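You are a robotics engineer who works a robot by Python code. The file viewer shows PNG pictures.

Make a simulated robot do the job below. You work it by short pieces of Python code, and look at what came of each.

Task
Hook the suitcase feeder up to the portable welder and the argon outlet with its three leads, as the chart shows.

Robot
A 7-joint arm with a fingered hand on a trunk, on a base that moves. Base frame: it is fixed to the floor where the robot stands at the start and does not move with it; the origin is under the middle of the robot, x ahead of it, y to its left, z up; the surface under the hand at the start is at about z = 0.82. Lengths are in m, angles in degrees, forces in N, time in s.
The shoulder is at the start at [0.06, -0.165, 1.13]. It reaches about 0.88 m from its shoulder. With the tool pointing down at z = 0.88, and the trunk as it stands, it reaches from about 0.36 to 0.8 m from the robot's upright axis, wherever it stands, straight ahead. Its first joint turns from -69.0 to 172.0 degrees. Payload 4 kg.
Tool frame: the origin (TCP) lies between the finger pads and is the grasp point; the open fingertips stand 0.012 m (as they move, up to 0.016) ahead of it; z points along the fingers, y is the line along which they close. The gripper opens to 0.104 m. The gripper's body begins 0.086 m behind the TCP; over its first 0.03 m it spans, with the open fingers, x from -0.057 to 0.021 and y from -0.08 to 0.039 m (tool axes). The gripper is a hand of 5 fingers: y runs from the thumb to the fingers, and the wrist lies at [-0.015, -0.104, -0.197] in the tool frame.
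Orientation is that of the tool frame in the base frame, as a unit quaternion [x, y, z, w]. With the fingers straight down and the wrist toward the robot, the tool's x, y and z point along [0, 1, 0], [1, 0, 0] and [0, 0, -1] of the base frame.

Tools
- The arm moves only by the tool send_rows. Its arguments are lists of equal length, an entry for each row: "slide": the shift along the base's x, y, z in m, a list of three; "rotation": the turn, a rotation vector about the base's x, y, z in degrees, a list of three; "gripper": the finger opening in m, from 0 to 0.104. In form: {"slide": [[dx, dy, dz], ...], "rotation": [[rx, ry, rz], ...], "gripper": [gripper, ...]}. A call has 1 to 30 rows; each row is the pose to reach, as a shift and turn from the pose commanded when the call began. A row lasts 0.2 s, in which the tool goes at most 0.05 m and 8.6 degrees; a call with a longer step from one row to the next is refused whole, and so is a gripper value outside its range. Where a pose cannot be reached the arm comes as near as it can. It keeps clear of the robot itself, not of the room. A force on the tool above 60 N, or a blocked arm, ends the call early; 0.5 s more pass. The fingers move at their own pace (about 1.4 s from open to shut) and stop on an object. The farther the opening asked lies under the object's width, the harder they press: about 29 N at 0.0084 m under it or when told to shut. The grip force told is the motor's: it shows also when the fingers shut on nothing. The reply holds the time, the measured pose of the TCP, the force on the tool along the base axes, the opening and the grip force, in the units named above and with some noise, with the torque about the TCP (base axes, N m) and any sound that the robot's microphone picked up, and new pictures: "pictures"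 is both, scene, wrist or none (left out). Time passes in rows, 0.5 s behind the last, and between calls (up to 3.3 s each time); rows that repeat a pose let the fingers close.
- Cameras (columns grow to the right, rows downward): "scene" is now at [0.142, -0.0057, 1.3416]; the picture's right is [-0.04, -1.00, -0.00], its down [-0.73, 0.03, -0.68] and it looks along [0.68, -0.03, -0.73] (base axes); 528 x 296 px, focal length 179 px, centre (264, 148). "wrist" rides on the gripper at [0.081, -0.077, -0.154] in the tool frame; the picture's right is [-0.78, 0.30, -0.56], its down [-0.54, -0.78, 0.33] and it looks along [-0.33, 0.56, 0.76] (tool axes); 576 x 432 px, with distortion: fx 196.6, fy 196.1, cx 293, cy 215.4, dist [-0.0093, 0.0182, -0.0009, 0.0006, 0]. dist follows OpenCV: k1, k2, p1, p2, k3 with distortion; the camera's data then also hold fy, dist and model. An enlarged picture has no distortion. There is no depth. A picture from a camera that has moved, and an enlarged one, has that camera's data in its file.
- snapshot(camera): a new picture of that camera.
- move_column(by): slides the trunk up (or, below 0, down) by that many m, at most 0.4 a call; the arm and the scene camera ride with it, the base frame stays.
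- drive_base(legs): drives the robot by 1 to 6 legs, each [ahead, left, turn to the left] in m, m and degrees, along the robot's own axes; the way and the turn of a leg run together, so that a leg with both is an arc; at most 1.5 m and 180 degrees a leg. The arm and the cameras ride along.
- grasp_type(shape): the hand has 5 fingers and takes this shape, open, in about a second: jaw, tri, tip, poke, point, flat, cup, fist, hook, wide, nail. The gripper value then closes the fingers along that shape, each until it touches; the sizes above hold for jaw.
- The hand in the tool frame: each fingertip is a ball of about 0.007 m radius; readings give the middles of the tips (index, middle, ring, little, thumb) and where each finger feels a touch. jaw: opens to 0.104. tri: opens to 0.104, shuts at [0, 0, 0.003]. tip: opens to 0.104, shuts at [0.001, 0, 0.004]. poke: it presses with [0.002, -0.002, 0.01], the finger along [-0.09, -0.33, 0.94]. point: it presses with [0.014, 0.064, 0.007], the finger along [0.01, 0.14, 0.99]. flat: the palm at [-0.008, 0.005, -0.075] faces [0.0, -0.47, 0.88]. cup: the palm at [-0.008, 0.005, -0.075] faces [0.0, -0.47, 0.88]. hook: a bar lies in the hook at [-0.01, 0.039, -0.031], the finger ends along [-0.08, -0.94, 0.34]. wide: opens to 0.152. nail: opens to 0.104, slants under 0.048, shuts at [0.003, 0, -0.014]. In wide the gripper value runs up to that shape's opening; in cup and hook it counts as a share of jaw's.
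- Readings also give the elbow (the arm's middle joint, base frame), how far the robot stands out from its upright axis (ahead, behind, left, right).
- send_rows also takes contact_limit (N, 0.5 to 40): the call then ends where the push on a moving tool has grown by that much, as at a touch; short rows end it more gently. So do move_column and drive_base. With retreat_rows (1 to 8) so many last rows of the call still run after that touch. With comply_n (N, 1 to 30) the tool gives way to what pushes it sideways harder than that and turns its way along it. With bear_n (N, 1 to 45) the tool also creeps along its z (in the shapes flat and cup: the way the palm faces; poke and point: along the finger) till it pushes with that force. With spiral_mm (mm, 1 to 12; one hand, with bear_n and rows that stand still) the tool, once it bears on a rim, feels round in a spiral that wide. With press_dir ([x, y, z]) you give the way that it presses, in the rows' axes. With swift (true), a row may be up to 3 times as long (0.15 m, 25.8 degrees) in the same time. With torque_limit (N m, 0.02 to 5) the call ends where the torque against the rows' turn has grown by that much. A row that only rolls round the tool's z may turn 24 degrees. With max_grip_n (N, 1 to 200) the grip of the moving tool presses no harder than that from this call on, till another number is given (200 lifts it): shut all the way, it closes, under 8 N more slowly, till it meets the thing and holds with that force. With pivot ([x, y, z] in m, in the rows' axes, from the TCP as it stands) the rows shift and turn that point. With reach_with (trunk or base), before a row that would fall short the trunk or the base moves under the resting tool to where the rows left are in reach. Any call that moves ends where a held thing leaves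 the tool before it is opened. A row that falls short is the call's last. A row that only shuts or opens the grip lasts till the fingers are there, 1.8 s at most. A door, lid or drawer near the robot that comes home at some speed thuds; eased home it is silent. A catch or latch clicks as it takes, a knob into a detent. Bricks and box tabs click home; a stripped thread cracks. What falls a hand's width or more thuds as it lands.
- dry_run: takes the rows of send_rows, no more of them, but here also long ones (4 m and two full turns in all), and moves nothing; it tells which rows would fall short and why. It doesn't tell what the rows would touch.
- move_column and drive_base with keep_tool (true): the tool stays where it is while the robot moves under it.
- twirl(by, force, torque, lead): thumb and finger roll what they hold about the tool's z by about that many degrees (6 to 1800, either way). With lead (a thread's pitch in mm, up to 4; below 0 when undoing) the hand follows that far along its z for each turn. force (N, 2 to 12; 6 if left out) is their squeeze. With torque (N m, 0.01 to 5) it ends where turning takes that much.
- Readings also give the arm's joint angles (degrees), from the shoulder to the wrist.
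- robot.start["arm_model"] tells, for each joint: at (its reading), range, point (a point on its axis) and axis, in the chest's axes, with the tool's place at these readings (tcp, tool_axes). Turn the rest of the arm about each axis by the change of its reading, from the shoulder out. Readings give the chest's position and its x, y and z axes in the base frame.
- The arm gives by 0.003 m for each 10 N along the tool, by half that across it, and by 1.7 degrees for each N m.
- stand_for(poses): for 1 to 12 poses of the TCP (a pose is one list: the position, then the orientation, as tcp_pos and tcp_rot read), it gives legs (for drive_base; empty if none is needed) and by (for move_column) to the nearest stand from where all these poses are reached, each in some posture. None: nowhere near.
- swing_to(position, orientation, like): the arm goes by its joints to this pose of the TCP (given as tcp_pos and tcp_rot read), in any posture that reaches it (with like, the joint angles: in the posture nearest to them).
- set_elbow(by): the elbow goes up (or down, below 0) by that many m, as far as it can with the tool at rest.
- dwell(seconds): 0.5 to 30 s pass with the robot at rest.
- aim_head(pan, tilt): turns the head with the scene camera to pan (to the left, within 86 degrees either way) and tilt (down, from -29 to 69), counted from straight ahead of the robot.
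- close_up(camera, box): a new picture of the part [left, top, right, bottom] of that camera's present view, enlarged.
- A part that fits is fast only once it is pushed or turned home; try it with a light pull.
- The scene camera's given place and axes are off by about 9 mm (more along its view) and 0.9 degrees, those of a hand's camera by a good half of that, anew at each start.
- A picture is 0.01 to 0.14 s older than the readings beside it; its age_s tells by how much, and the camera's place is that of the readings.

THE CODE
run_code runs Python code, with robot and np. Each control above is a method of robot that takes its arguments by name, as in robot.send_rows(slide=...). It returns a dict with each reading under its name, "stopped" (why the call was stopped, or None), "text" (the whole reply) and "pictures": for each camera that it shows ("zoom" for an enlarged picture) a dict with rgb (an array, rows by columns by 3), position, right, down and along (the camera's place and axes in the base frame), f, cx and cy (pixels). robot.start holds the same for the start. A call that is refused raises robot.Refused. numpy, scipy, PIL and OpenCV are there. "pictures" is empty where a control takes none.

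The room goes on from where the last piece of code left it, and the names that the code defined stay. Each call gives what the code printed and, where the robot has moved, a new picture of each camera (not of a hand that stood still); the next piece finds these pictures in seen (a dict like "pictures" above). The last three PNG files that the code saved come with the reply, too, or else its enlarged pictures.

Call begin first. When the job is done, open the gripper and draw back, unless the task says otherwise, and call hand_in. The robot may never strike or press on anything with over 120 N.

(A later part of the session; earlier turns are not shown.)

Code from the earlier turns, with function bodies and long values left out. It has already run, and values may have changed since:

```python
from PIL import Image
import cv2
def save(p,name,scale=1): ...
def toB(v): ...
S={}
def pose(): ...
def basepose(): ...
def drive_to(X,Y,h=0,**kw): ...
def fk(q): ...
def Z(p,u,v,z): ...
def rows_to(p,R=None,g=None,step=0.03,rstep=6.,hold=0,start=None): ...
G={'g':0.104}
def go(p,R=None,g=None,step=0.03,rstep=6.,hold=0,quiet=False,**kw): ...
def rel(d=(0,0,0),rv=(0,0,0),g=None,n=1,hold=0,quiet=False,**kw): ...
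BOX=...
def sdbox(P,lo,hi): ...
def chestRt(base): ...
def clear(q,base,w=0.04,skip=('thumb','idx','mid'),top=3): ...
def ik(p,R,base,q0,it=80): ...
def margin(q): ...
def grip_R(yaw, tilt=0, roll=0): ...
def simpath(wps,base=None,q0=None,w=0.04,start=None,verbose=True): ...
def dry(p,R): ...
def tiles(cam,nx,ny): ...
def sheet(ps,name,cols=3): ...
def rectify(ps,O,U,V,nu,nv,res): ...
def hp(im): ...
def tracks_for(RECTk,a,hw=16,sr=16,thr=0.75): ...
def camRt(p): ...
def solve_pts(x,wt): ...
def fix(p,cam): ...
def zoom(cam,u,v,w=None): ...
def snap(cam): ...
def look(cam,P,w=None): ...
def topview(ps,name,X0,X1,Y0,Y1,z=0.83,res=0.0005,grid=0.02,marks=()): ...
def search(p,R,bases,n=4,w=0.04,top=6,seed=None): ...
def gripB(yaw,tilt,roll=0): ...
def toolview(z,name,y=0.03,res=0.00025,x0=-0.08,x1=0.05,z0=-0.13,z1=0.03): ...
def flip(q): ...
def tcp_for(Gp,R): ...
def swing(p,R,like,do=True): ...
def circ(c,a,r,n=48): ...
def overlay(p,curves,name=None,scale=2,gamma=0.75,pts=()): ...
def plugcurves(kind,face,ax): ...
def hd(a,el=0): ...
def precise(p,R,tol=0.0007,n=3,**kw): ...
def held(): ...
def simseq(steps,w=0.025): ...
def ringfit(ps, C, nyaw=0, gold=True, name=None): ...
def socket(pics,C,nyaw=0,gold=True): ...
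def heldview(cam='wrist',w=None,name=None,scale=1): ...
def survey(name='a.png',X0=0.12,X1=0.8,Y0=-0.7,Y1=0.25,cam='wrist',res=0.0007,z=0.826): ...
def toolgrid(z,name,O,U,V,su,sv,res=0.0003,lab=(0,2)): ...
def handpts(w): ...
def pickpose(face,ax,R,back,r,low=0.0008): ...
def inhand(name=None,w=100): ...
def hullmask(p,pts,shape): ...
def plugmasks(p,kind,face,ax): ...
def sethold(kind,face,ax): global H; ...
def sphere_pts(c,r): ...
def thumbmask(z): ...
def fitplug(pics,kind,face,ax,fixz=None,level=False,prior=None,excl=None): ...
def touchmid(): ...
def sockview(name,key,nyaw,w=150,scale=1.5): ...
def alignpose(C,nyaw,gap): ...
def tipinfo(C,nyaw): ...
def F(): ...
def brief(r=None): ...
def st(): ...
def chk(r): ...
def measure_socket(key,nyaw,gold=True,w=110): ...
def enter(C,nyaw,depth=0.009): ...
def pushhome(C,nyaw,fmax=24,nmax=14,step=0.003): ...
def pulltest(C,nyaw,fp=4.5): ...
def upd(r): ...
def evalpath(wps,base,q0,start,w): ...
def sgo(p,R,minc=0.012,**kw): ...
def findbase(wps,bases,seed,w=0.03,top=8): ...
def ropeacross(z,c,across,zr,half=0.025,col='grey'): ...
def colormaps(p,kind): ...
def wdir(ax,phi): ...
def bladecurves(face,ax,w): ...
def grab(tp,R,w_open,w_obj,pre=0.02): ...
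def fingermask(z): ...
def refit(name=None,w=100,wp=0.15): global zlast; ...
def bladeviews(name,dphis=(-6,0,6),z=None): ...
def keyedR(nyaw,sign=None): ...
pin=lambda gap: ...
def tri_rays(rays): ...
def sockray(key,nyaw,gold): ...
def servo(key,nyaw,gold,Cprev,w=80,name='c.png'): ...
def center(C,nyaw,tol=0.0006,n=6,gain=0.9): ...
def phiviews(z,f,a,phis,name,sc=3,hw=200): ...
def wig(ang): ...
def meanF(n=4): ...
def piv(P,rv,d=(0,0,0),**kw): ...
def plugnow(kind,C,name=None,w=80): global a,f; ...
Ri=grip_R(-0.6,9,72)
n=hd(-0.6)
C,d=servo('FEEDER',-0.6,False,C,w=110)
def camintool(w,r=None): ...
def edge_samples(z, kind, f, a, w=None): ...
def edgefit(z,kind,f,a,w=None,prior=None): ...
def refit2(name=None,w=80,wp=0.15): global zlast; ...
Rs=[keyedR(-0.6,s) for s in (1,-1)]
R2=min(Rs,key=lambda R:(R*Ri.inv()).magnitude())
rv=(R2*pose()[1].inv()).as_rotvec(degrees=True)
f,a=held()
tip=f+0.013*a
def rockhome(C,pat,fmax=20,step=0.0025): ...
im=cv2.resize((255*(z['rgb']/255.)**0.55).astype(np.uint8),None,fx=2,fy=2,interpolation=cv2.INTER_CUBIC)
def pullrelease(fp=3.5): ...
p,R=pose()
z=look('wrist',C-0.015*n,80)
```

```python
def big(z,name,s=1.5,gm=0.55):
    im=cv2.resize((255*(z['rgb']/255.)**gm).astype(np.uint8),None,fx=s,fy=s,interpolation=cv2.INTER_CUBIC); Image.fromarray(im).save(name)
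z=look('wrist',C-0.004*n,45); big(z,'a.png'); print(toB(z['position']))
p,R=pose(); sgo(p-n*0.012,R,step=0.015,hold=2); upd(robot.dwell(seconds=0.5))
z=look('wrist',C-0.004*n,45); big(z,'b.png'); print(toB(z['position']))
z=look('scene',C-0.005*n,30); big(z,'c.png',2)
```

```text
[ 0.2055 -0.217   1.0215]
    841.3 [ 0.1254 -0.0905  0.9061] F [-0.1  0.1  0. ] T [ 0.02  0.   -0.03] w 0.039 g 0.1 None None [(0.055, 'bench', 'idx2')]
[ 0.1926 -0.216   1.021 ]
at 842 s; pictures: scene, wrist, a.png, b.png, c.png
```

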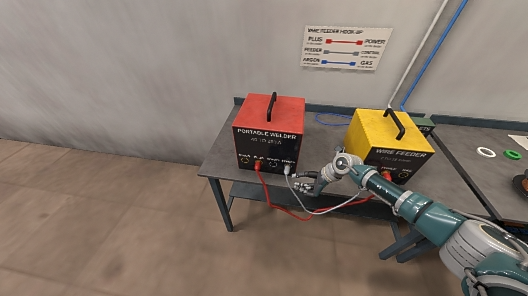

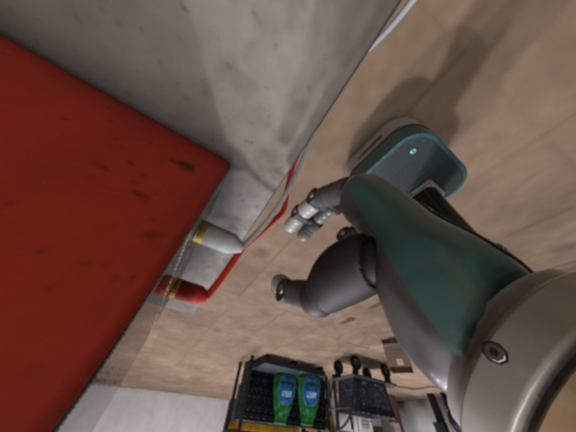

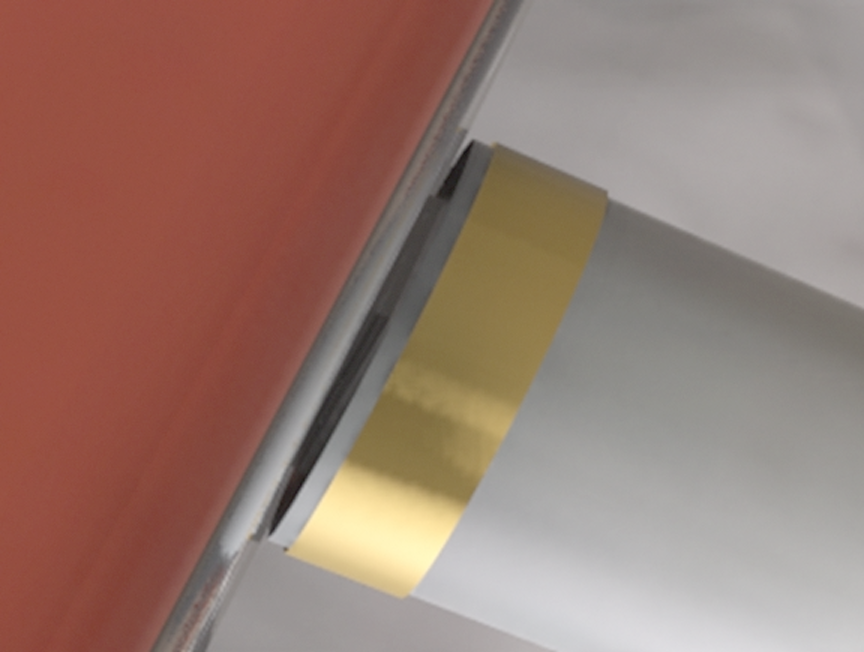

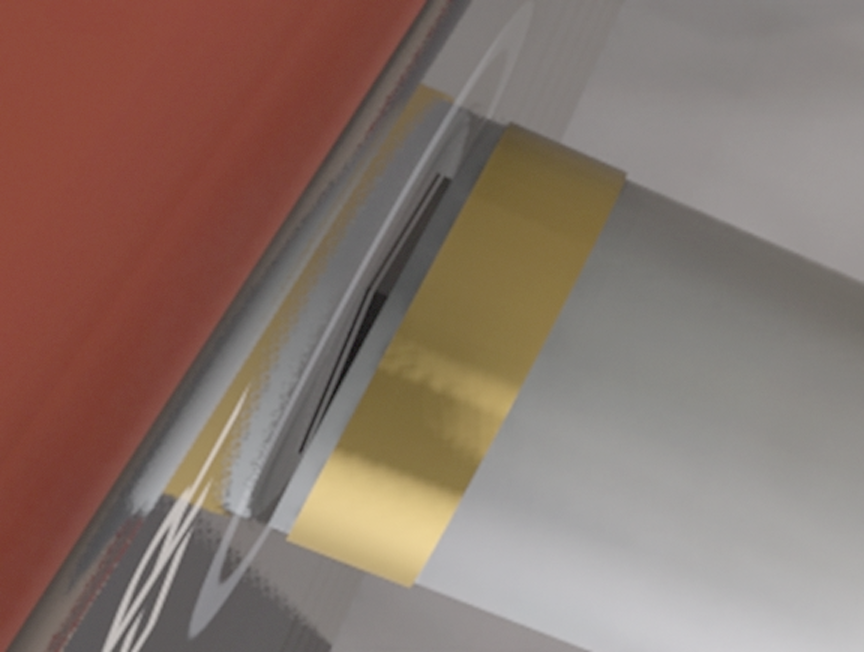

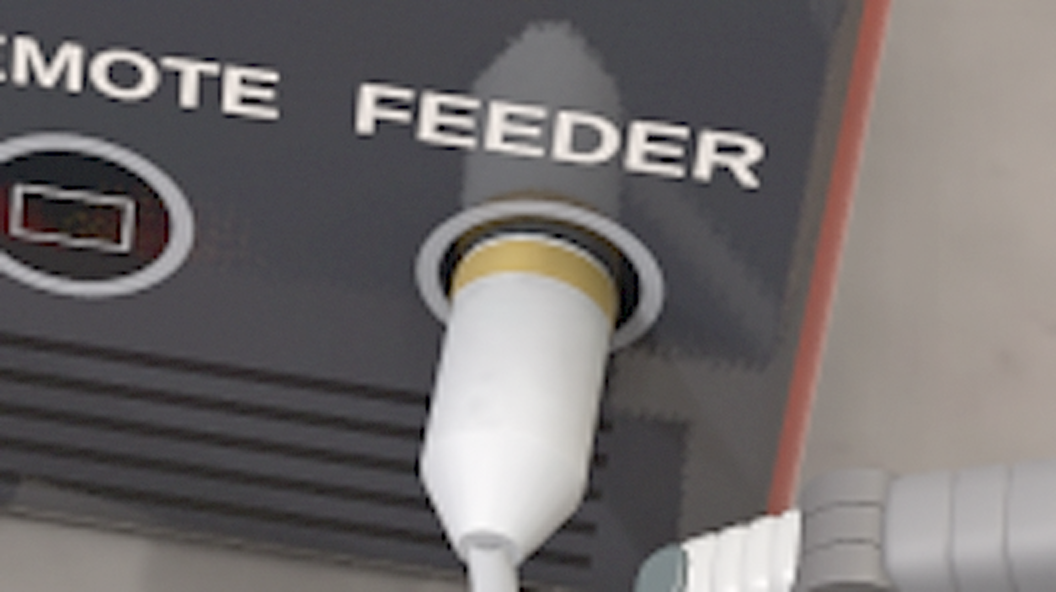

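```python
def repress(C,nyaw,roll,tilt=10,back=0.021,w=0.0216,fmax=11,gap=0.001):
    global n
    n=hd(nyaw); Rg=grip_R(nyaw,tilt,roll); tg=np.array(C)-(back+gap)*n-Rg.apply([0,0,0.004])
    sgo(tg-Rg.apply([0,0,0.032])-0.003*n,Rg,g=w+0.018,minc=0.002,step=0.012)
    precise(tg,Rg,step=0.008,contact_limit=3,tol=0.001)
    if S['stopped']: raise RuntimeError(S['stopped'])
    rel(g=w-0.003,hold=1,quiet=True); st(); rel(g=w-0.016,hold=3,quiet=True); st()
    for i in range(7):
        fz=F(); lat=fz-n*(fz@n)-[0,0,-0.4]; corr=np.clip(lat*0.0003,-.001,.001)*(np.abs(lat)>1.5)
        r=rel(n*0.002+corr,n=2,hold=2,quiet=True); print(F().round(1),pose()[0],r.get('heard'))
        if F()@n<-fmax: break
    for i in range(6):
        r=rel(-n*0.002,n=2,hold=2,quiet=True); print(F().round(1),pose()[0],r.get('heard'))
        if F()@n>-4.5: break
    rel(g=w+0.018,hold=1,quiet=True); st()
    p,R=pose(); sgo(p-R.apply([0,0,0.032])-n*0.004,R,step=0.008,minc=0.0,contact_limit=4)
repress(np.array([0.2094,-0.0545,0.8938]),-0.6,70)
p,R=pose(); sgo(p-n*0.042,R,step=0.015,minc=0.003,hold=2); upd(robot.dwell(seconds=0.5))
z=look('wrist',C-0.004*n,45); big(z,'a.png'); print(toB(z['position']))
z=look('scene',C-0.005*n,30); big(z,'c.png',2)
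```

```text
843.3 [ 0.1767 -0.0864  0.9089] F [0.  0.6 0.1] T [-0.06 -0.01  0.02] w 0.039 g 0.2 None None [(0.014, 'welder', 'idx')]
t 846.3 | p [ 0.1866 -0.0587  0.8951] x [ 0.983 -0.172  0.058] z [ 0.181  0.924 -0.336] | q [ 61  22 -80  60 -85  52 -60] base [-0.449 -0.049 -4.91   1.301]
  F [-0.7 -0.2 -0.1] T [-0.02 -0.02 -0.01] w 0.039 g 0.1
    847.3 [ 0.1866 -0.0587  0.8953] F [-0.  -0.   0.2] T [ 0.01 -0.03 -0.02] w 0.0182 g 0.1 [None, None, None, None, [-0.0004, -0.0119, 0.0043]] None [(0.007, 'welder', 'idx')]
    848.6 [ 0.1864 -0.0587  0.8953] F [ 0.  -0.4  0.7] T [ 0.02 -0.02  0.  ] w 0.0129 g 26.3 [[0.0086, 0.0104, 0.0042], [-0.0071, 0.0102, 0.0042], None, None, [-0.0001, -0.0111, 0.0039]] None [(0.006, 'welder', 'idx')]
[-0.7  0.1  2.6] [ 0.1892 -0.0593  0.8948] None
[-4.   1.3  1.3] [ 0.19   -0.0606  0.8954] None
[-6.   1.   0.2] [ 0.1898 -0.0601  0.8965] None
[-9.1 -0.   1.9] [ 0.1894 -0.0599  0.8945] None
[-13.   -1.    1.5] [ 0.1901 -0.0601  0.8949] None
[-11.9  -1.5   1.1] [ 0.1893 -0.0609  0.8955] None
[-8.1 -1.7  0.1] [ 0.1893 -0.0605  0.896 ] None
[-3.6 -0.7  0.9] [ 0.1895 -0.0598  0.8962] None
    858.1 [ 0.1905 -0.0604  0.8959] F [-0.9 -0.1  0.2] T [ 0.   -0.02  0.01] w 0.0384 g 0.0 None None [(0.003, 'welder', 'idx')]
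    859.8 [ 0.1796 -0.0881  0.9086] F [-0.5 -0.4  0.2] T [0.01 0.01 0.05] w 0.0382 g 0.0 None None [(0.013, 'welder', 'idx')]
    861.0 [ 0.1387 -0.0872  0.9083] F [-0.1  0.3 -0.2] T [-0.04 -0.    0.01] w 0.0382 g 0.1 None None [(0.052, 'bench', 'idx2')]
[ 0.1866 -0.2146  1.0306]
at 861 s; pictures: scene, wrist, a.png, c.png
```

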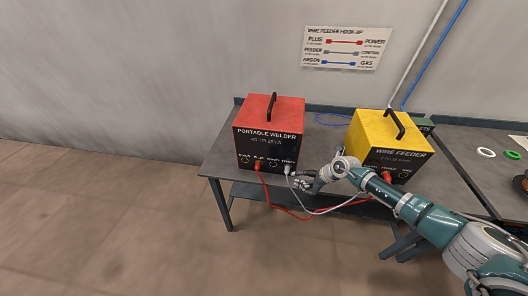

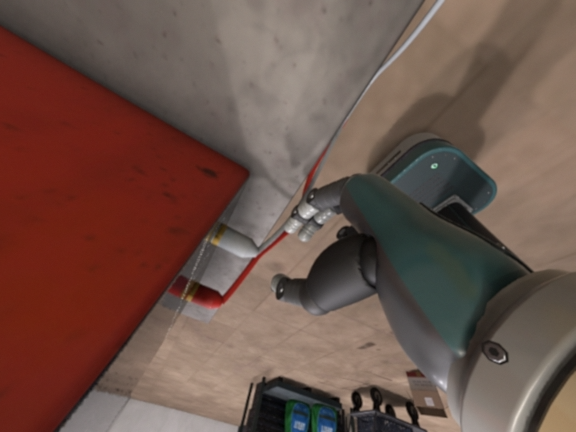

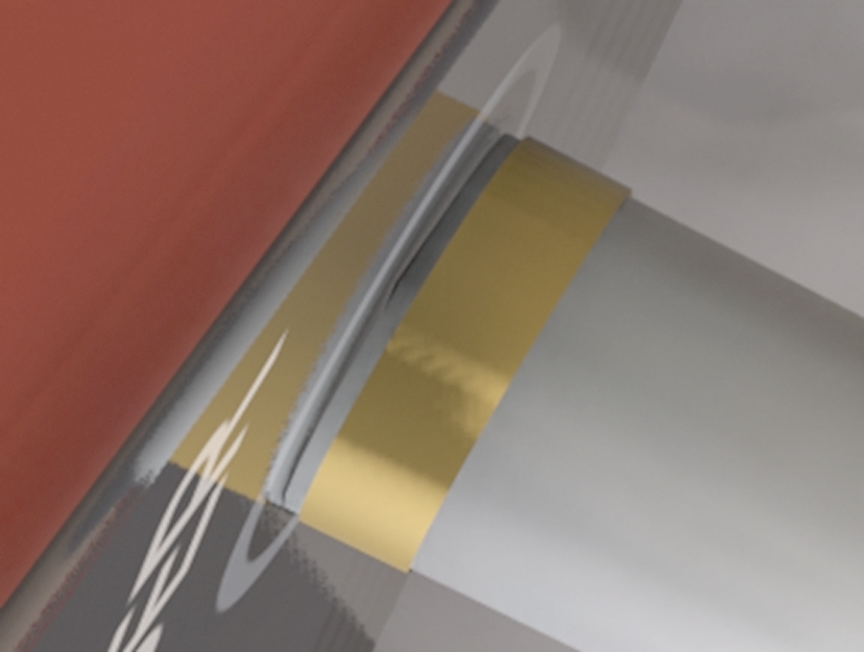

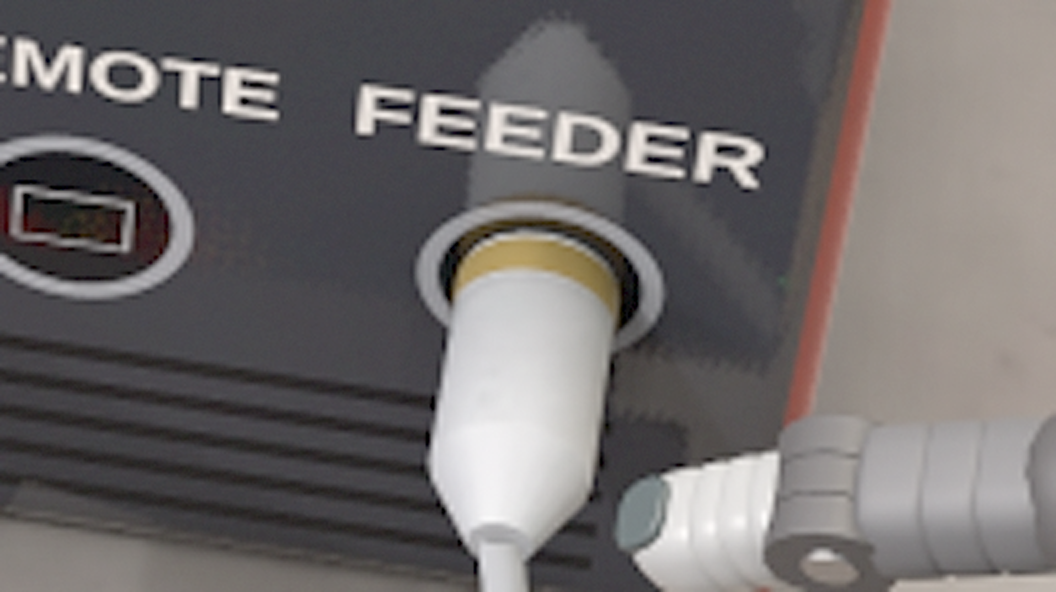

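```python
print(BOX)
q=simseq([('go',[0.09,-0.15,1.0],grip_R(0,10,45)),('go',[0.07,-0.25,1.15],grip_R(30,0,10)),('keep',[-0.45,-0.05,-5,1.41]),('go',[0.07,-0.25,1.2],grip_R(90,0,0))])
for roll in (0,-10):
  Rv=grip_R(85,0,roll); print('roll',roll)
  search(np.array([0.70,-0.515,0.833]),Rv,[[X,Y,h,z] for X in (-0.03,0.01) for Y in (-0.5,-0.35,-0.2) for h in (-20,0,20) for z in (1.3,1.41)],n=3,w=0.03,top=4,seed=q)
```

```text
{'welder': ([0.209, -0.098, 0.819], [0.485, 0.183, 1.09]), 'whandle': ([0.25, 0.03, 1.08], [0.45, 0.058, 1.14]), 'feeder': ([0.2425, -0.586, 0.819], [0.515, -0.356, 1.04]), 'fhandle': ([0.29, -0.484, 1.03], [0.47, -0.46, 1.089]), 'outlet': ([0.509, -0.747, 0.819], [0.577, -0.597, 0.979]), 'pipes': ([0.57, -0.73, 0.9], [0.8, -0.62, 0.97]), 'pipes2': ([0.75, -0.73, 0.9], [0.8, -0.62, 1.8]), 'bench': ([0.151, -2.5, 0.78], [0.8, 0.375, 0.819]), 'rim': ([0.779, -0.87, 0.819], [0.8, 0.375, 0.87]), 'wall': ([0.797, -3, 0], [1.2, 3, 3])}
[ 0.09 -0.15  1.  ] err 0.0000 margin 42 worst (0.062, 'welder', 'idx') q [  77.   42.  -89.  100. -102.   73.  -30.] [(0.115, 'welder', 'thumb'), (0.176, 'bench', 'idx2')]
[ 0.07 -0.25  1.15] err 0.0000 margin 12 worst (0.121, 'welder', 'thumb') q [ 101.   43.  -94.  105. -106.  103.  -66.] [(0.199, 'feeder', 'idx2'), (0.201, 'welder', 'thumb')]
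keep [-0.45 -0.05 -5.    1.41] tcp [ 0.07 -0.25  1.15] err 0.0000 margin 12 worst (0.199, 'feeder', 'idx2') q [  91.   42. -100.  105. -115.   94.  -61.]
[ 0.07 -0.25  1.2 ] err 0.0000 margin 23 worst (0.202, 'feeder', 'idx2') q [  97.   58. -101.  118. -122.   64. -116.] [(0.207, 'welder', 'idx'), (0.232, 'feeder', 'mid')]
roll 0
24 [0.01, -0.5, 20, 1.3] [  79.   36. -123.   72. -137.   43.  -81.] [(0.006, 'feeder', 'fore'), (0.025, 'rim', 'idx2'), (0.039, 'bench', 'mid2'), (0.04, 'outlet', 'wrist')]
21 [0.01, -0.5, 20, 1.41] [  61.   27. -114.   48. -143.   34.  -84.] [(0.004, 'feeder', 'fore'), (0.025, 'rim', 'idx2'), (0.039, 'bench', 'mid2'), (0.04, 'outlet', 'wrist')]
24 [0.01, -0.5, 20, 1.3] [  74.   38. -114.   72. -140.   46.  -87.] [(0.003, 'feeder', 'fore'), (0.025, 'rim', 'idx2'), (0.039, 'bench', 'mid2'), (0.04, 'outlet', 'wrist')]
22 [0.01, -0.5, 20, 1.3] [  70.   39. -107.   72. -142.   48.  -90.] [(0.0, 'feeder', 'fore'), (0.025, 'rim', 'idx2'), (0.039, 'bench', 'mid2'), (0.04, 'outlet', 'fore')]
56
roll -10
22 [-0.03, -0.2, 20, 1.41] [  45.   43.  -96.   24. -122.   -1. -125.] [(-0.04, 'feeder', 'fore'), (-0.038, 'fhandle', 'fore'), (0.032, 'outlet', 'wrist'), (0.032, 'rim', 'idx2')]
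20 [0.01, -0.2, 0, 1.41] [  55.   24. -111.   22. -140.    1. -107.] [(-0.041, 'feeder', 'fore'), (-0.035, 'fhandle', 'fore'), (0.032, 'outlet', 'wrist'), (0.032, 'rim', 'idx2')]
21 [-0.03, -0.5, 0, 1.3] [  74.    4. -126.   44. -139.   35.  -85.] [(-0.044, 'feeder', 'fore'), (0.029, 'fhandle', 'fore'), (0.031, 'outlet', 'fore'), (0.032, 'rim', 'idx2')]
30 [-0.03, -0.2, 0, 1.3] [  69.   34. -113.   43. -126.   13. -121.] [(-0.047, 'feeder', 'fore'), (-0.013, 'fhandle', 'fore'), (0.032, 'outlet', 'wrist'), (0.032, 'rim', 'idx2')]
56
at 861 s; pictures: none, as the robot has not moved
```

```python
sgo([0.09,-0.15,1.0],grip_R(0,10,45)); sgo([0.07,-0.25,1.15],grip_R(30,0,10))
r=upd(robot.move_column(by=float(1.40-basepose()[3]),keep_tool=True)); chk(r)
sgo([0.07,-0.25,1.22],grip_R(90,0,0))
simseq([('base',[-0.08,-0.12,-5,1.40]),('base',[-0.08,-0.12,0,1.40]),('go',[0.58,-0.30,1.2],grip_R(90,0,0))])
r=drive_to(-0.08,-0.12,0); chk(r); print(basepose())
sgo([0.58,-0.30,1.2],grip_R(90,0,0),hold=1); upd(robot.dwell(seconds=0.5))
t=survey('a.png',X0=0.4,X1=0.82,Y0=-0.68,Y1=-0.05,res=0.0005,z=0.825)
```

```text
862.8 [ 0.0892 -0.1537  0.9988] F [ 0.3 -0.6  0.3] T [ 0.    0.01 -0.01] w 0.0382 g 0.1 None None [(0.116, 'welder', 'thumb')]
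    865.1 [ 0.0703 -0.2453  1.1485] F [ 0.1  0.2 -0.5] T [-0.02 -0.01  0.01] w 0.0382 g 0.1 None None [(0.198, 'welder', 'thumb')]
    867.2 [ 0.0708 -0.2457  1.1481] F [-0.2 -0.2  0.5] T [-0.02 -0.   -0.03] w 0.0382 g 0.1 None None [(0.197, 'feeder', 'idx2')]
    869.9 [ 0.0705 -0.2498  1.2201] F [0.7 0.8 0.2] T [-0.02  0.02  0.  ] w 0.0382 g 0.1 None None [(0.216, 'welder', 'idx')]
base [-0.08 -0.12 -5.    1.4 ] tcp [ 0.4391 -0.3174  1.2237] err 0.0000 margin 999 worst (0.175, 'feeder', 'mid') q [ 101.   58.  -99.  118. -117.   67. -118.]
base [-0.08 -0.12  0.    1.4 ] tcp [ 0.4543 -0.2714  1.2237] err 0.0000 margin 999 worst (0.175, 'feeder', 'mid') q [ 101.   58.  -99.  118. -117.   67. -118.]
[ 0.58 -0.3   1.2 ] err 0.0000 margin 30 worst (0.164, 'feeder', 'thumb') q [  96.   46. -100.   89. -114.   59. -129.] [(0.164, 'feeder', 'thumb'), (0.166, 'wall', 'idx2')]
    873.5 [ 0.4515 -0.2818  1.2204] F [ 0.1 -0.3  0. ] T [0.02 0.01 0.02] w 0.0382 g 0.1 None None [(0.185, 'feeder', 'mid')]
(np.float64(-0.08268537218281012), np.float64(-0.122998899291783), np.float64(-0.555084505827331), np.float64(1.3992))
    875.3 [ 0.5826 -0.2973  1.1982] F [ 1.  -0.2 -0.1] T [ 0.02 -0.01  0.01] w 0.0382 g 0.0 None None [(0.16, 'wall', 'mid2')]
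at 876 s; pictures: scene, wrist, a.png
```

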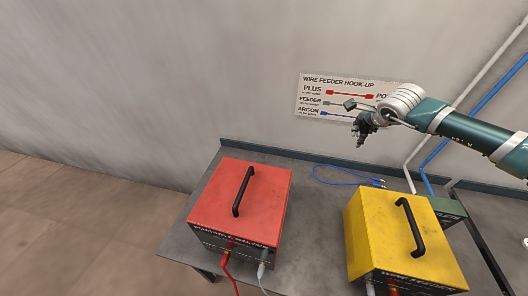

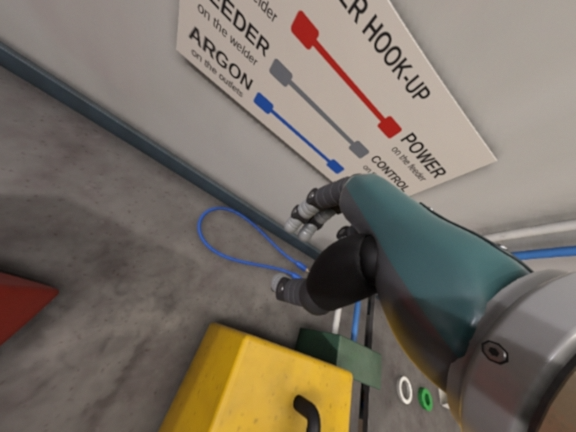

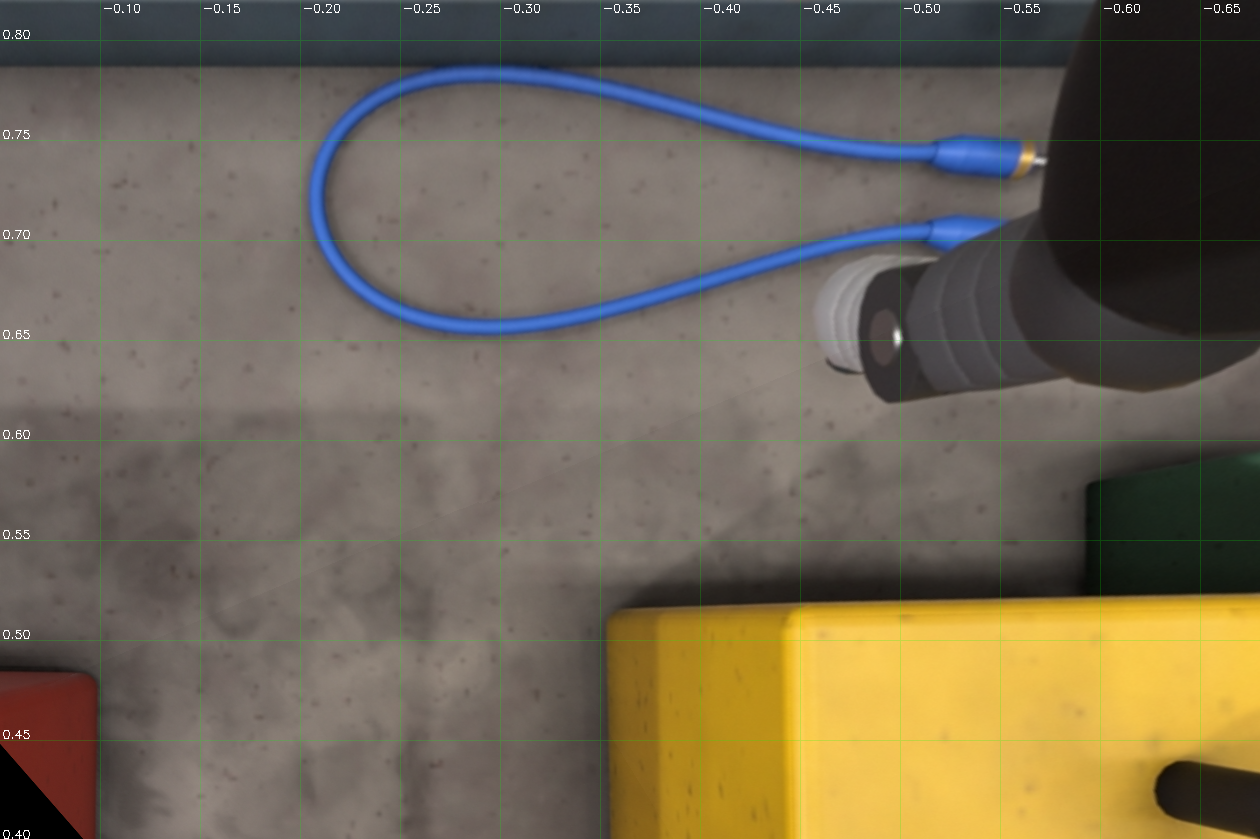

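```python
zt=0.8315
wps=[([0.672,-0.238,0.90],grip_R(55,0,0)),([0.672,-0.238,zt],grip_R(55,0,0)),([0.66,-0.06,0.845],grip_R(45,0,0)),([0.62,-0.19,0.845],grip_R(75,0,0)),([0.56,-0.24,0.845],grip_R(90,0,0)),([0.45,-0.24,0.845],grip_R(90,0,0))]
bases=[[X,Y,h,z] for X in (-0.03,0.01) for Y in (-0.25,-0.12,0.0) for h in (-10,10,30) for z in (1.3,1.4)]
findbase(wps,bases,S['joint angles'],w=0.02,top=8)
```

```text
6 [-0.03, 0.0, -10, 1.3] (-0.052, 'welder', 'fore') [  76.   16. -103.   50. -130.   55. -100.] [  71.   50. -112.  103. -158.   43.  -98.]
at 876 s; pictures: none, as the robot has not moved
```

```python
for b in ([-0.03,-0.12,0,1.4],[-0.03,-0.12,0,1.3],[0.0,-0.05,0,1.35],[-0.03,-0.2,15,1.35]):
    print(b); q,e=ik(*wps[0],b,S['joint angles']); print(q.round(0),e)
    simpath(wps[1:],base=b,q0=q,w=0.02,start=(np.array(wps[0][0]),wps[0][1]))
```

```text
[-0.03, -0.12, 0, 1.4]
[  65.   10. -103.   39. -136.   54.  -88.] 0.00011231425559093056
[ 0.672  -0.238   0.8315] err 0.0136 margin 15 worst (0.038, 'bench', 'idx2') q [  61.   -1. -130.   18. -112.   39.  -88.] [(0.038, 'bench', 'idx2'), (0.064, 'welder', 'fore')]
[ 0.66  -0.06   0.845] err 0.0612 margin 1 worst (-0.045, 'welder', 'fore') q [  64.  -17. -146.   18.  -95.   55.  -72.] [(-0.045, 'welder', 'fore'), (0.049, 'whandle', 'fore')]
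[ 0.62  -0.19   0.845] err 0.0400 margin 1 worst (-0.047, 'welder', 'fore') q [  74.    4. -146.   50. -127.   32.  -68.] [(0.032, 'welder', 'wrist'), (0.051, 'bench', 'mid2')]
[ 0.56  -0.24   0.845] err 0.0002 margin 1 worst (0.017, 'welder', 'cam') q [  78.   18. -146.   71. -159.   30.  -55.] [(0.036, 'welder', 'cam'), (0.043, 'feeder', 'fore')]
[ 0.45  -0.24   0.845] err 0.0535 margin 1 worst (0.032, 'feeder', 'fore') q [  76.   27. -143.   94. -163.   48.  -49.] [(0.036, 'feeder', 'fore'), (0.038, 'welder', 'cam')]
[-0.03, -0.12, 0, 1.3]
[  76.   19. -103.   59. -133.   65.  -86.] 2.2193616710801275e-05
[ 0.672  -0.238   0.8315] err 0.0000 margin 29 worst (0.038, 'bench', 'mid2') q [  69.   13. -104.   47. -135.   58.  -86.] [(0.038, 'bench', 'mid2'), (0.05, 'feeder', 'fore')]
[ 0.66  -0.06   0.845] err 0.0313 margin 3 worst (-0.054, 'welder', 'fore') q [  67.  -17. -106.   18. -129.   67.  -81.] [(-0.05, 'welder', 'fore'), (0.044, 'whandle', 'fore')]
[ 0.62  -0.19   0.845] err 0.0001 margin 13 worst (-0.05, 'welder', 'fore') q [  75.   21. -113.   70. -139.   53.  -85.] [(0.032, 'welder', 'wrist'), (0.051, 'bench', 'mid2')]
[ 0.56  -0.24   0.845] err 0.0000 margin 15 worst (0.017, 'welder', 'cam') q [  77.   36. -118.   88. -149.   44.  -89.] [(0.018, 'feeder', 'fore'), (0.036, 'welder', 'cam')]
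[ 0.45  -0.24   0.845] err 0.0000 margin 1 worst (0.01, 'feeder', 'fore') q [  74.   45. -119.  110. -163.   57.  -78.] [(0.01, 'feeder', 'fore'), (0.023, 'fhandle', 'fore')]
[0.0, -0.05, 0, 1.35]
[  71.   28. -105.   65. -138.   59.  -84.] 3.245451384381416e-05
[ 0.672  -0.238   0.8315] err 0.0000 margin 24 worst (0.038, 'bench', 'mid2') q [  65.   22. -105.   51. -140.   51.  -83.] [(0.038, 'bench', 'mid2'), (0.059, 'rim', 'idx2')]
[ 0.66  -0.06   0.845] err 0.0000 margin 20 worst (-0.041, 'welder', 'fore') q [  63.   -3. -103.   35. -138.   67.  -73.] [(-0.041, 'welder', 'fore'), (0.051, 'bench', 'mid2')]
[ 0.62  -0.19   0.845] err 0.0002 margin 15 worst (-0.039, 'welder', 'fore') q [  68.   30. -111.   73. -149.   48.  -84.] [(0.032, 'welder', 'wrist'), (0.051, 'bench', 'mid2')]
[ 0.56  -0.24   0.845] err 0.0000 margin 6 worst (0.017, 'welder', 'cam') q [  69.   44. -116.   87. -158.   38.  -89.] [(0.026, 'feeder', 'fore'), (0.036, 'welder', 'cam')]
[ 0.45  -0.24   0.845] err 0.0483 margin 1 worst (0.002, 'feeder', 'fore') q [  30.   56.  -73.  107. -163.   52. -105.] [(0.002, 'feeder', 'fore'), (0.034, 'welder', 'cam')]
[-0.03, -0.2, 15, 1.35]
[  71.   27. -104.   61. -135.   67.  -75.] 5.782557926118055e-06
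[ 0.672  -0.238   0.8315] err 0.0000 margin 27 worst (0.038, 'bench', 'mid2') q [  64.   20. -104.   46. -137.   58.  -75.] [(0.038, 'bench', 'mid2'), (0.055, 'feeder', 'fore')]
[ 0.66  -0.06   0.845] err 0.0288 margin 1 worst (-0.046, 'welder', 'fore') q [  62.  -16. -112.    3. -120.   63.  -79.] [(-0.038, 'welder', 'fore'), (0.041, 'whandle', 'fore')]
[ 0.62  -0.19   0.845] err 1.0945 margin 1 worst (-0.043, 'welder', 'fore') q [ 169.  -22.  -72.    3.  -76.  114. -171.] [(0.292, 'feeder', 'upper'), (0.298, 'fhandle', 'upper')]
[ 0.56  -0.24   0.845] err 1.0705 margin 1 worst (0.292, 'feeder', 'upper') q [ 169.  -22.  -86.    3.  -87.  114. -171.] [(0.292, 'feeder', 'upper'), (0.298, 'fhandle', 'upper')]
[ 0.45  -0.24   0.845] err 0.9880 margin 1 worst (0.048, 'wall', 'mid2') q [ 102.  -22. -114.    3. -112.   80. -171.] [(0.048, 'wall', 'mid2'), (0.242, 'whandle', 'fore')]
at 876 s; pictures: none, as the robot has not moved
```

```python
wps=[([0.66,-0.265,0.90],grip_R(70,0,0)),([0.66,-0.265,zt],grip_R(70,0,0)),([0.64,-0.20,0.836],grip_R(70,0,0)),([0.60,-0.24,0.836],grip_R(70,0,0)),([0.55,-0.255,0.836],grip_R(70,0,0))]
bases=[[X,Y,h,z] for X in (-0.05,-0.02) for Y in (-0.12,-0.05,0.02) for h in (-10,0,10) for z in (1.3,1.35,1.4)]
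findbase(wps,bases,S['joint angles'],w=0.02,top=8)
```

```text
20 [-0.05, 0.02, -10, 1.3] (0.029, 'welder', 'cam') [  75.   22. -102.   47. -121.   42. -123.] [  72.   35. -109.   76. -144.   45.  -96.]
17 [-0.05, 0.02, 0, 1.3] (0.029, 'welder', 'cam') [  76.   38. -104.   59. -125.   43. -115.] [  69.   49. -107.   83. -147.   46.  -91.]
16 [-0.02, 0.02, -10, 1.3] (0.029, 'welder', 'cam') [  76.   28. -104.   60. -127.   44. -115.] [  70.   39. -107.   83. -148.   48.  -93.]
18 [-0.05, -0.05, -10, 1.3] (0.022, 'feeder', 'fore') [  76.   17. -103.   51. -126.   47. -114.] [  71.   28. -109.   78. -146.   52.  -89.]
14 [-0.05, 0.02, 10, 1.3] (0.029, 'welder', 'cam') [  76.   52. -105.   67. -127.   42. -109.] [  67.   62. -107.   88. -150.   45.  -85.]
13 [-0.05, 0.02, 0, 1.35] (0.029, 'welder', 'cam') [  71.   33. -104.   51. -125.   37. -115.] [  65.   44. -108.   75. -151.   41.  -87.]
13 [-0.02, 0.02, 0, 1.3] (0.029, 'welder', 'cam') [  77.   43. -105.   69. -130.   45. -109.] [  68.   52. -107.   89. -151.   48.  -88.]
15 [-0.05, -0.05, 0, 1.3] (0.022, 'feeder', 'fore') [  76.   32. -104.   62. -129.   48. -107.] [  70.   42. -107.   85. -149.   53.  -85.]
at 876 s; pictures: none, as the robot has not moved
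```

```python
Rh=grip_R(70,0,0)
simseq([('go',[0.58,-0.27,1.15],Rh),('keep',[-0.05,0.0,-10,1.4]),('keep',[-0.05,0.0,-10,1.3]),('go',[0.66,-0.265,1.05],Rh),('go',[0.66,-0.265,0.875],Rh)])
sgo([0.58,-0.27,1.15],Rh)
r=drive_to(-0.05,0.0,-10,keep_tool=True); chk(r)
r=upd(robot.move_column(by=float(1.3-basepose()[3]),keep_tool=True)); chk(r)
r=upd(robot.grasp_type(shape='tip')); G['g']=0.03; rel(g=0.024,hold=1,quiet=True)
sgo([0.66,-0.265,1.05],Rh); sgo([0.66,-0.265,0.875],Rh,hold=1); upd(robot.dwell(seconds=0.5))
print(basepose(),S['fingertips'])
z=look('wrist',[0.66,-0.265,0.823],130); p,R=pose()
topview([z],'a.png',0.61,0.71,-0.32,-0.21,z=0.8225,res=0.00015,grid=0.01,marks=[p]); save(z,'b.png')
```

```text
[ 0.58 -0.27  1.15] err 0.0000 margin 39 worst (0.14, 'feeder', 'thumb') q [  91.   37. -101.   87. -125.   70. -100.] [(0.14, 'feeder', 'thumb'), (0.165, 'wall', 'idx2')]
keep [ -0.05   0.   -10.     1.4 ] tcp [ 0.58 -0.27  1.15] err 0.0000 margin 39 worst (0.14, 'feeder', 'thumb') q [  91.   40. -101.   87. -123.   62. -112.]
keep [ -0.05   0.   -10.     1.3 ] tcp [ 0.58 -0.27  1.15] err 0.0000 margin 41 worst (0.14, 'feeder', 'thumb') q [ 100.   40.  -97.   87. -114.   70. -118.]
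[ 0.66  -0.265  1.05 ] err 0.0000 margin 47 worst (0.085, 'wall', 'idx2') q [  89.   27.  -99.   62. -116.   57. -124.] [(0.085, 'wall', 'idx2'), (0.145, 'feeder', 'thumb')]
[ 0.66  -0.265  0.875] err 0.0000 margin 41 worst (0.062, 'feeder', 'fore') q [  73.   18. -103.   44. -123.   41. -121.] [(0.062, 'feeder', 'fore'), (0.077, 'rim', 'idx2')]
    877.6 [ 0.5824 -0.2717  1.1497] F [ 0.1 -0.  -0.4] T [-0.02 -0.06  0.03] w 0.0382 g 0.2 None None [(0.141, 'feeder', 'thumb')]
    882.4 [ 0.5795 -0.2724  1.1508] F [-0.2  0.3  0.7] T [-0.01  0.01  0.01] w 0.0382 g 0.2 None None [(0.141, 'feeder', 'thumb')]
    884.6 [ 0.5798 -0.273   1.1516] F [-1.8  0.7  0. ] T [ 0.    0.01 -0.01] w 0.0382 g 0.0 None None [(0.142, 'feeder', 'thumb')]
    889.8 [ 0.6606 -0.2668  1.048 ] F [0.3 0.4 0.9] T [-0.01 -0.02 -0.03] w 0.0255 g 0.0 None None [(0.086, 'wall', 'idx2')]
    891.7 [ 0.6619 -0.2625  0.8783] F [-0.4  0.5 -0.1] T [-0.03  0.01  0.02] w 0.0255 g 0.0 None None [(0.068, 'feeder', 'fore')]
(np.float64(-0.05151698649951016), np.float64(0.0013601845497163614), np.float64(-10.121517964586214), np.float64(1.3003)) [[0.0001, 0.0187, 0.003], [-0.0076, -0.0043, -0.0471], [-0.0251, -0.0077, -0.0545], [-0.0359, -0.0071, -0.062], [-0.0002, -0.0199, 0.0025]]
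at 892 s; pictures: scene, wrist, a.png, b.png
```

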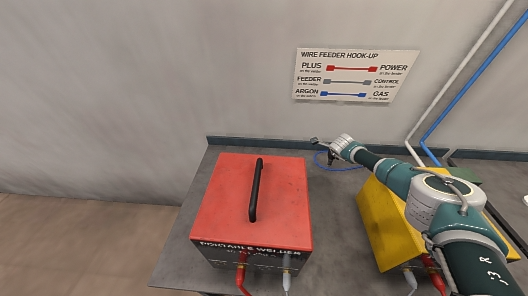

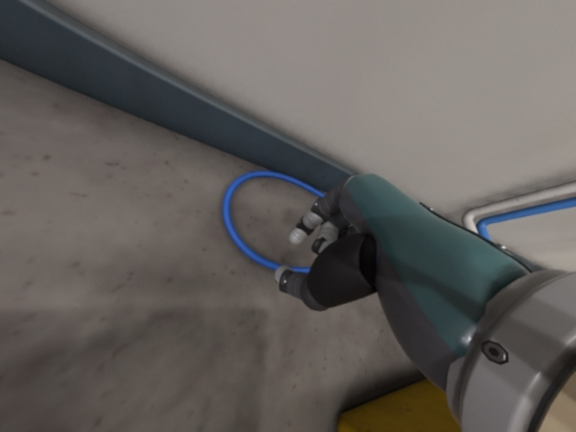

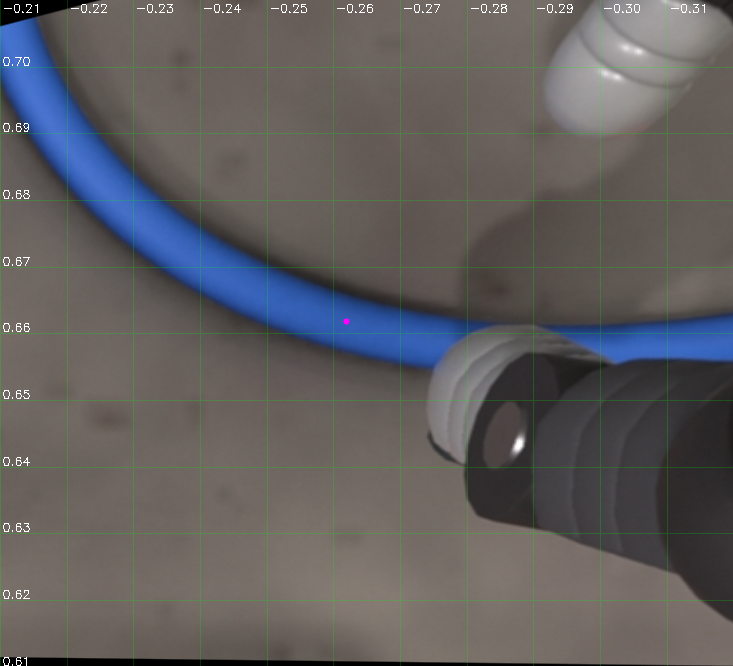

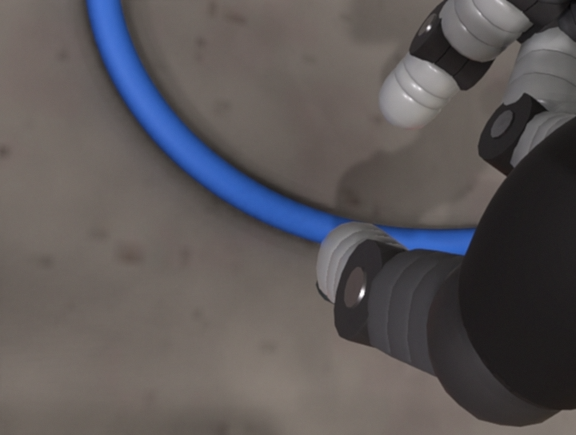

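```python
p,R=pose(); tgt=np.array([0.6615,-0.2625,0.838])
precise(tgt,Rh,step=0.012,contact_limit=4,tol=0.001,n=2)
for i in range(8):
    r=rel([0,0,-0.002],n=1,hold=2,quiet=True); st()
    if F()[2]>3.5: break
rel(g=0.009,hold=1,quiet=True,max_grip_n=15); st()
rel(g=0.002,hold=3,quiet=True,max_grip_n=15); st(); print(S['fingertips'])
z=look('wrist',pose()[0],90); save(z,'a.png')
```

```text
t 895.4 | p [ 0.6624 -0.2615  0.8364] x [0.342 0.94  0.004] z [ 0.     0.004 -1.   ] | q [  69   14 -102   36 -122   36 -124] base [ -0.051   0.002 -10.122   1.3  ]
  F [ 0.2  0.  -0.6] T [-0.05 -0.01  0.  ] w 0.0255 g 0.0
    896.3 [ 0.6615 -0.2617  0.8354] F [-0.  -0.  -0.2] T [-0.01 -0.02  0.02] w 0.0255 g 0.0 None None [(0.047, 'bench', 'mid2')]
    897.0 [ 0.6611 -0.2612  0.834 ] F [-0.1 -0.4  0.2] T [0.04 0.02 0.03] w 0.0255 g 0.0 None None [(0.044, 'bench', 'mid2')]
    898.1 [ 0.6616 -0.2623  0.8326] F [-0.5  0.   2.6] T [-0.03 -0.04  0.  ] w 0.0251 g 0.0 [[0.0035, 0.0202, 0.0116], None, None, None, None] None [(0.043, 'bench', 'mid2')]
    899.1 [ 0.6616 -0.262   0.8303] F [-1.2  0.   3.1] T [ 0.03  0.04 -0.02] w 0.0214 g 0.1 [None, None, None, None, [0.004, -0.012, 0.0104]] None [(0.042, 'bench', 'mid2')]
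    900.4 [ 0.6618 -0.2612  0.8324] F [-0.8  0.5  8.8] T [ 0.1   0.2  -0.02] w 0.0256 g 0.0 [[0.0025, 0.0231, 0.0128], None, None, None, [0.0035, -0.0278, 0.0128]] None [(0.041, 'bench', 'mid2')]
    901.3 [ 0.6641 -0.2639  0.831 ] F [ 1.5 -0.1  9. ] T [-0.01 -0.08 -0.01] w 0.0154 g 14.8 [[0.0043, 0.0134, 0.0119], None, None, None, [0.0046, -0.0131, 0.0102]] None [(0.041, 'bench', 'mid2')]
    902.9 [ 0.6627 -0.263   0.8327] F [ 1.2 -0.7  7. ] T [-0.03 -0.12  0.  ] w 0.0095 g 14.4 [[0.0037, 0.0103, 0.0109], None, None, None, None] None [(0.04, 'bench', 'mid2')]
[[0.001, 0.0094, 0.003], [-0.0081, -0.0023, -0.0587], [-0.0248, -0.0051, -0.0652], [-0.0375, -0.0064, -0.0716], [0.0013, -0.0078, 0.002]]
at 903 s; pictures: scene, wrist, a.png
```

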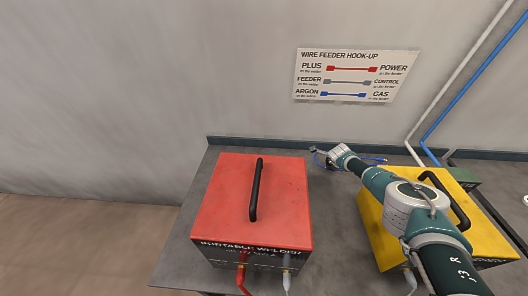

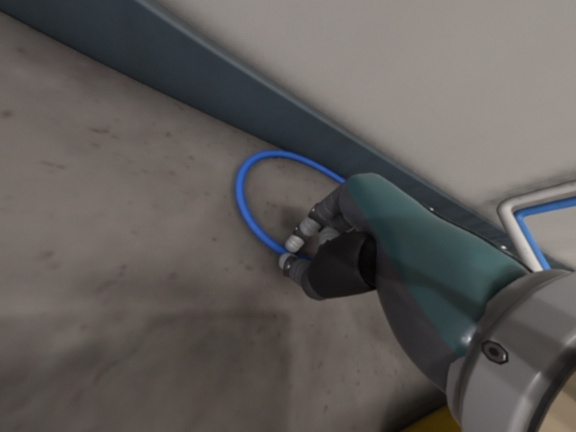

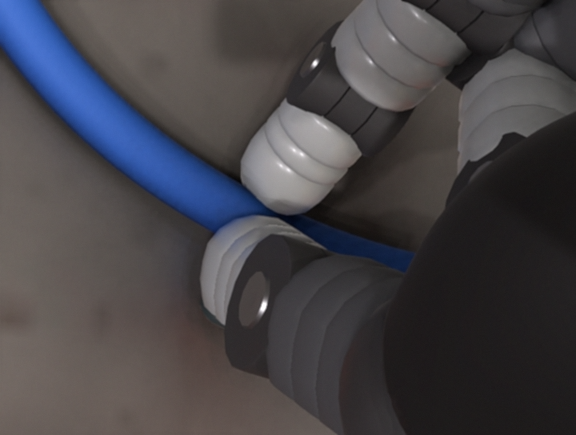

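```python
for i in range(6):
    r=rel([0,0,0.003],n=1,hold=1,quiet=True)
    if F()[2]<0.8: break
rel([0,0,0.003],n=1,hold=1,quiet=True); st(); print(S['fingertips'])
zz=pose()[0][2]
sgo([0.642,-0.205,zz+0.001],Rh,step=0.012,contact_limit=5); print(S['fingertips'])
z=look('wrist',pose()[0],140); save(z,'a.png')
```

```text
905.4 [ 0.6617 -0.2608  0.836 ] F [ 0.7 -0.1 -0.7] T [ 0.   -0.02  0.02] w 0.0094 g 14.6 None None [(0.049, 'bench', 'mid2')]
[[0.001, 0.0094, 0.003], [-0.0081, -0.0023, -0.0587], [-0.0262, -0.0033, -0.0654], [-0.0375, -0.0064, -0.0716], [0.0013, -0.0078, 0.002]]
    908.4 [ 0.6411 -0.2049  0.8364] F [-0.1 -0.3  0.6] T [-0.03  0.01  0.01] w 0.0094 g 14.6 None None [(0.046, 'welder', 'wrist')]
[[0.001, 0.0094, 0.003], [-0.0081, -0.0023, -0.0587], [-0.0262, -0.0033, -0.0654], [-0.0375, -0.0064, -0.0716], [0.0013, -0.0078, 0.002]]
at 909 s; pictures: scene, wrist, a.png
```

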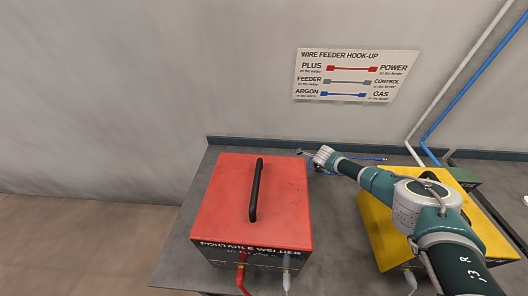

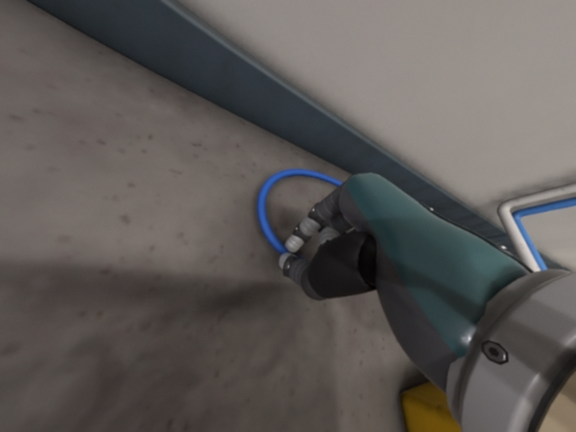

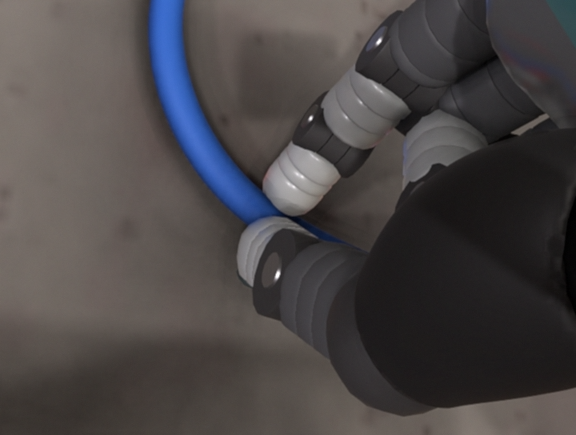

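```python
simseq([('go',[0.635,-0.19,0.93],Rh),('go',[0.62,-0.15,0.97],Rh),('go',[0.54,-0.18,0.97],Rh),('base',[-0.25,-0.03,-10,1.3])])
sgo([0.635,-0.19,0.93],Rh,step=0.015); print(S['fingertips'][0],S['fingertips'][4])
sgo([0.62,-0.15,0.97],Rh,step=0.015); print(S['fingertips'][0],S['fingertips'][4])
sgo([0.54,-0.18,0.97],Rh,step=0.015); print(S['fingertips'][0],S['fingertips'][4])
z=look('scene',[0.62,-0.33,0.85],150); save(z,'a.png')
```

```text
[ 0.635 -0.19   0.93 ] err 0.0000 margin 33 worst (0.037, 'welder', 'wrist') q [  79.   20. -103.   64. -129.   53. -107.] [(0.04, 'welder', 'wrist'), (0.11, 'wall', 'idx2')]
[ 0.62 -0.15  0.97] err 0.0000 margin 34 worst (0.033, 'welder', 'wrist') q [  83.   20. -102.   72. -130.   61. -102.] [(0.036, 'welder', 'wrist'), (0.118, 'whandle', 'cam')]
[ 0.54 -0.18  0.97] err 0.0000 margin 28 worst (0.026, 'welder', 'cam') q [  84.   33. -104.   94. -136.   66.  -93.] [(0.026, 'welder', 'cam'), (0.087, 'whandle', 'cam')]
base [ -0.25  -0.03 -10.     1.3 ] tcp [ 0.3415 -0.2101  0.9696] err 0.0000 margin 999 worst (0.026, 'welder', 'cam') q [  84.   33. -104.   94. -136.   66.  -93.]
    911.5 [ 0.6327 -0.1907  0.929 ] F [ 0.2 -0.1  0. ] T [ 0.    0.03 -0.02] w 0.0094 g 15.6 None None [(0.038, 'welder', 'wrist')]
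[0.001, 0.0094, 0.003] [0.0013, -0.0078, 0.002]
    912.7 [ 0.6233 -0.1504  0.9722] F [ 0.2 -0.8  0.1] T [-0.03 -0.01 -0.01] w 0.0094 g 15.4 None None [(0.04, 'welder', 'wrist')]
[0.001, 0.0094, 0.003] [0.0013, -0.0078, 0.002]
    914.7 [ 0.5403 -0.1797  0.9688] F [0.5 0.7 0.5] T [-0.01 -0.05  0.02] w 0.0094 g 15.0 None None [(0.029, 'welder', 'cam')]
[0.001, 0.0094, 0.003] [0.0013, -0.0078, 0.002]
at 915 s; pictures: scene, wrist, a.png
```

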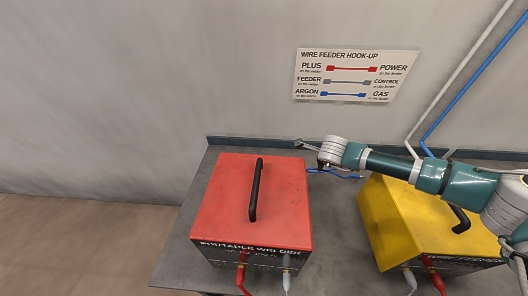

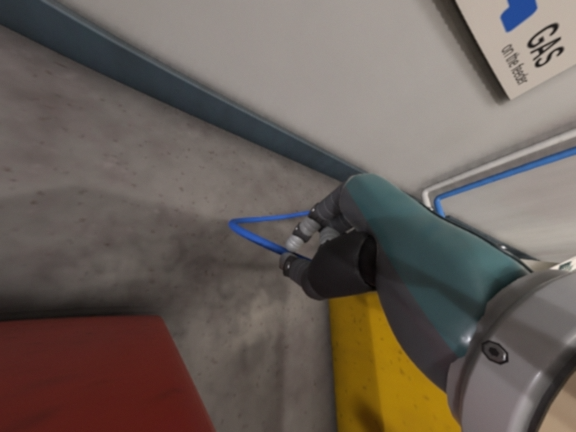

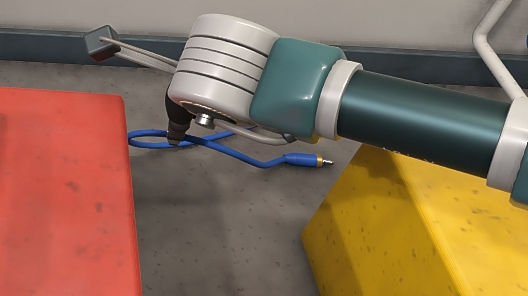

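```python
sgo([0.52,-0.195,0.985],Rh,step=0.015)
r=drive_to(-0.22,-0.005,-10,contact_limit=5); chk(r); print(basepose(),S['fingertips'][0],S['fingertips'][4])
z=look('scene',[0.55,-0.3,0.85],130); save(z,'a.png')
```

```text
916.3 [ 0.5191 -0.1953  0.985 ] F [ 0.2 -0.2  0.5] T [-0.01  0.01 -0.01] w 0.0094 g 15.1 None None [(0.044, 'welder', 'cam')]
    920.8 [ 0.3429 -0.199   0.9851] F [ 0.1 -0.1  0.3] T [0.03 0.01 0.  ] w 0.0094 g 15.0 None None [(0.045, 'welder', 'cam')]
(np.float64(-0.22650683655946197), np.float64(-0.0016318675881301827), np.float64(-10.256358842518166), np.float64(1.3008)) [0.001, 0.0094, 0.003] [0.0013, -0.0078, 0.002]
at 921 s; pictures: scene, wrist, a.png
```

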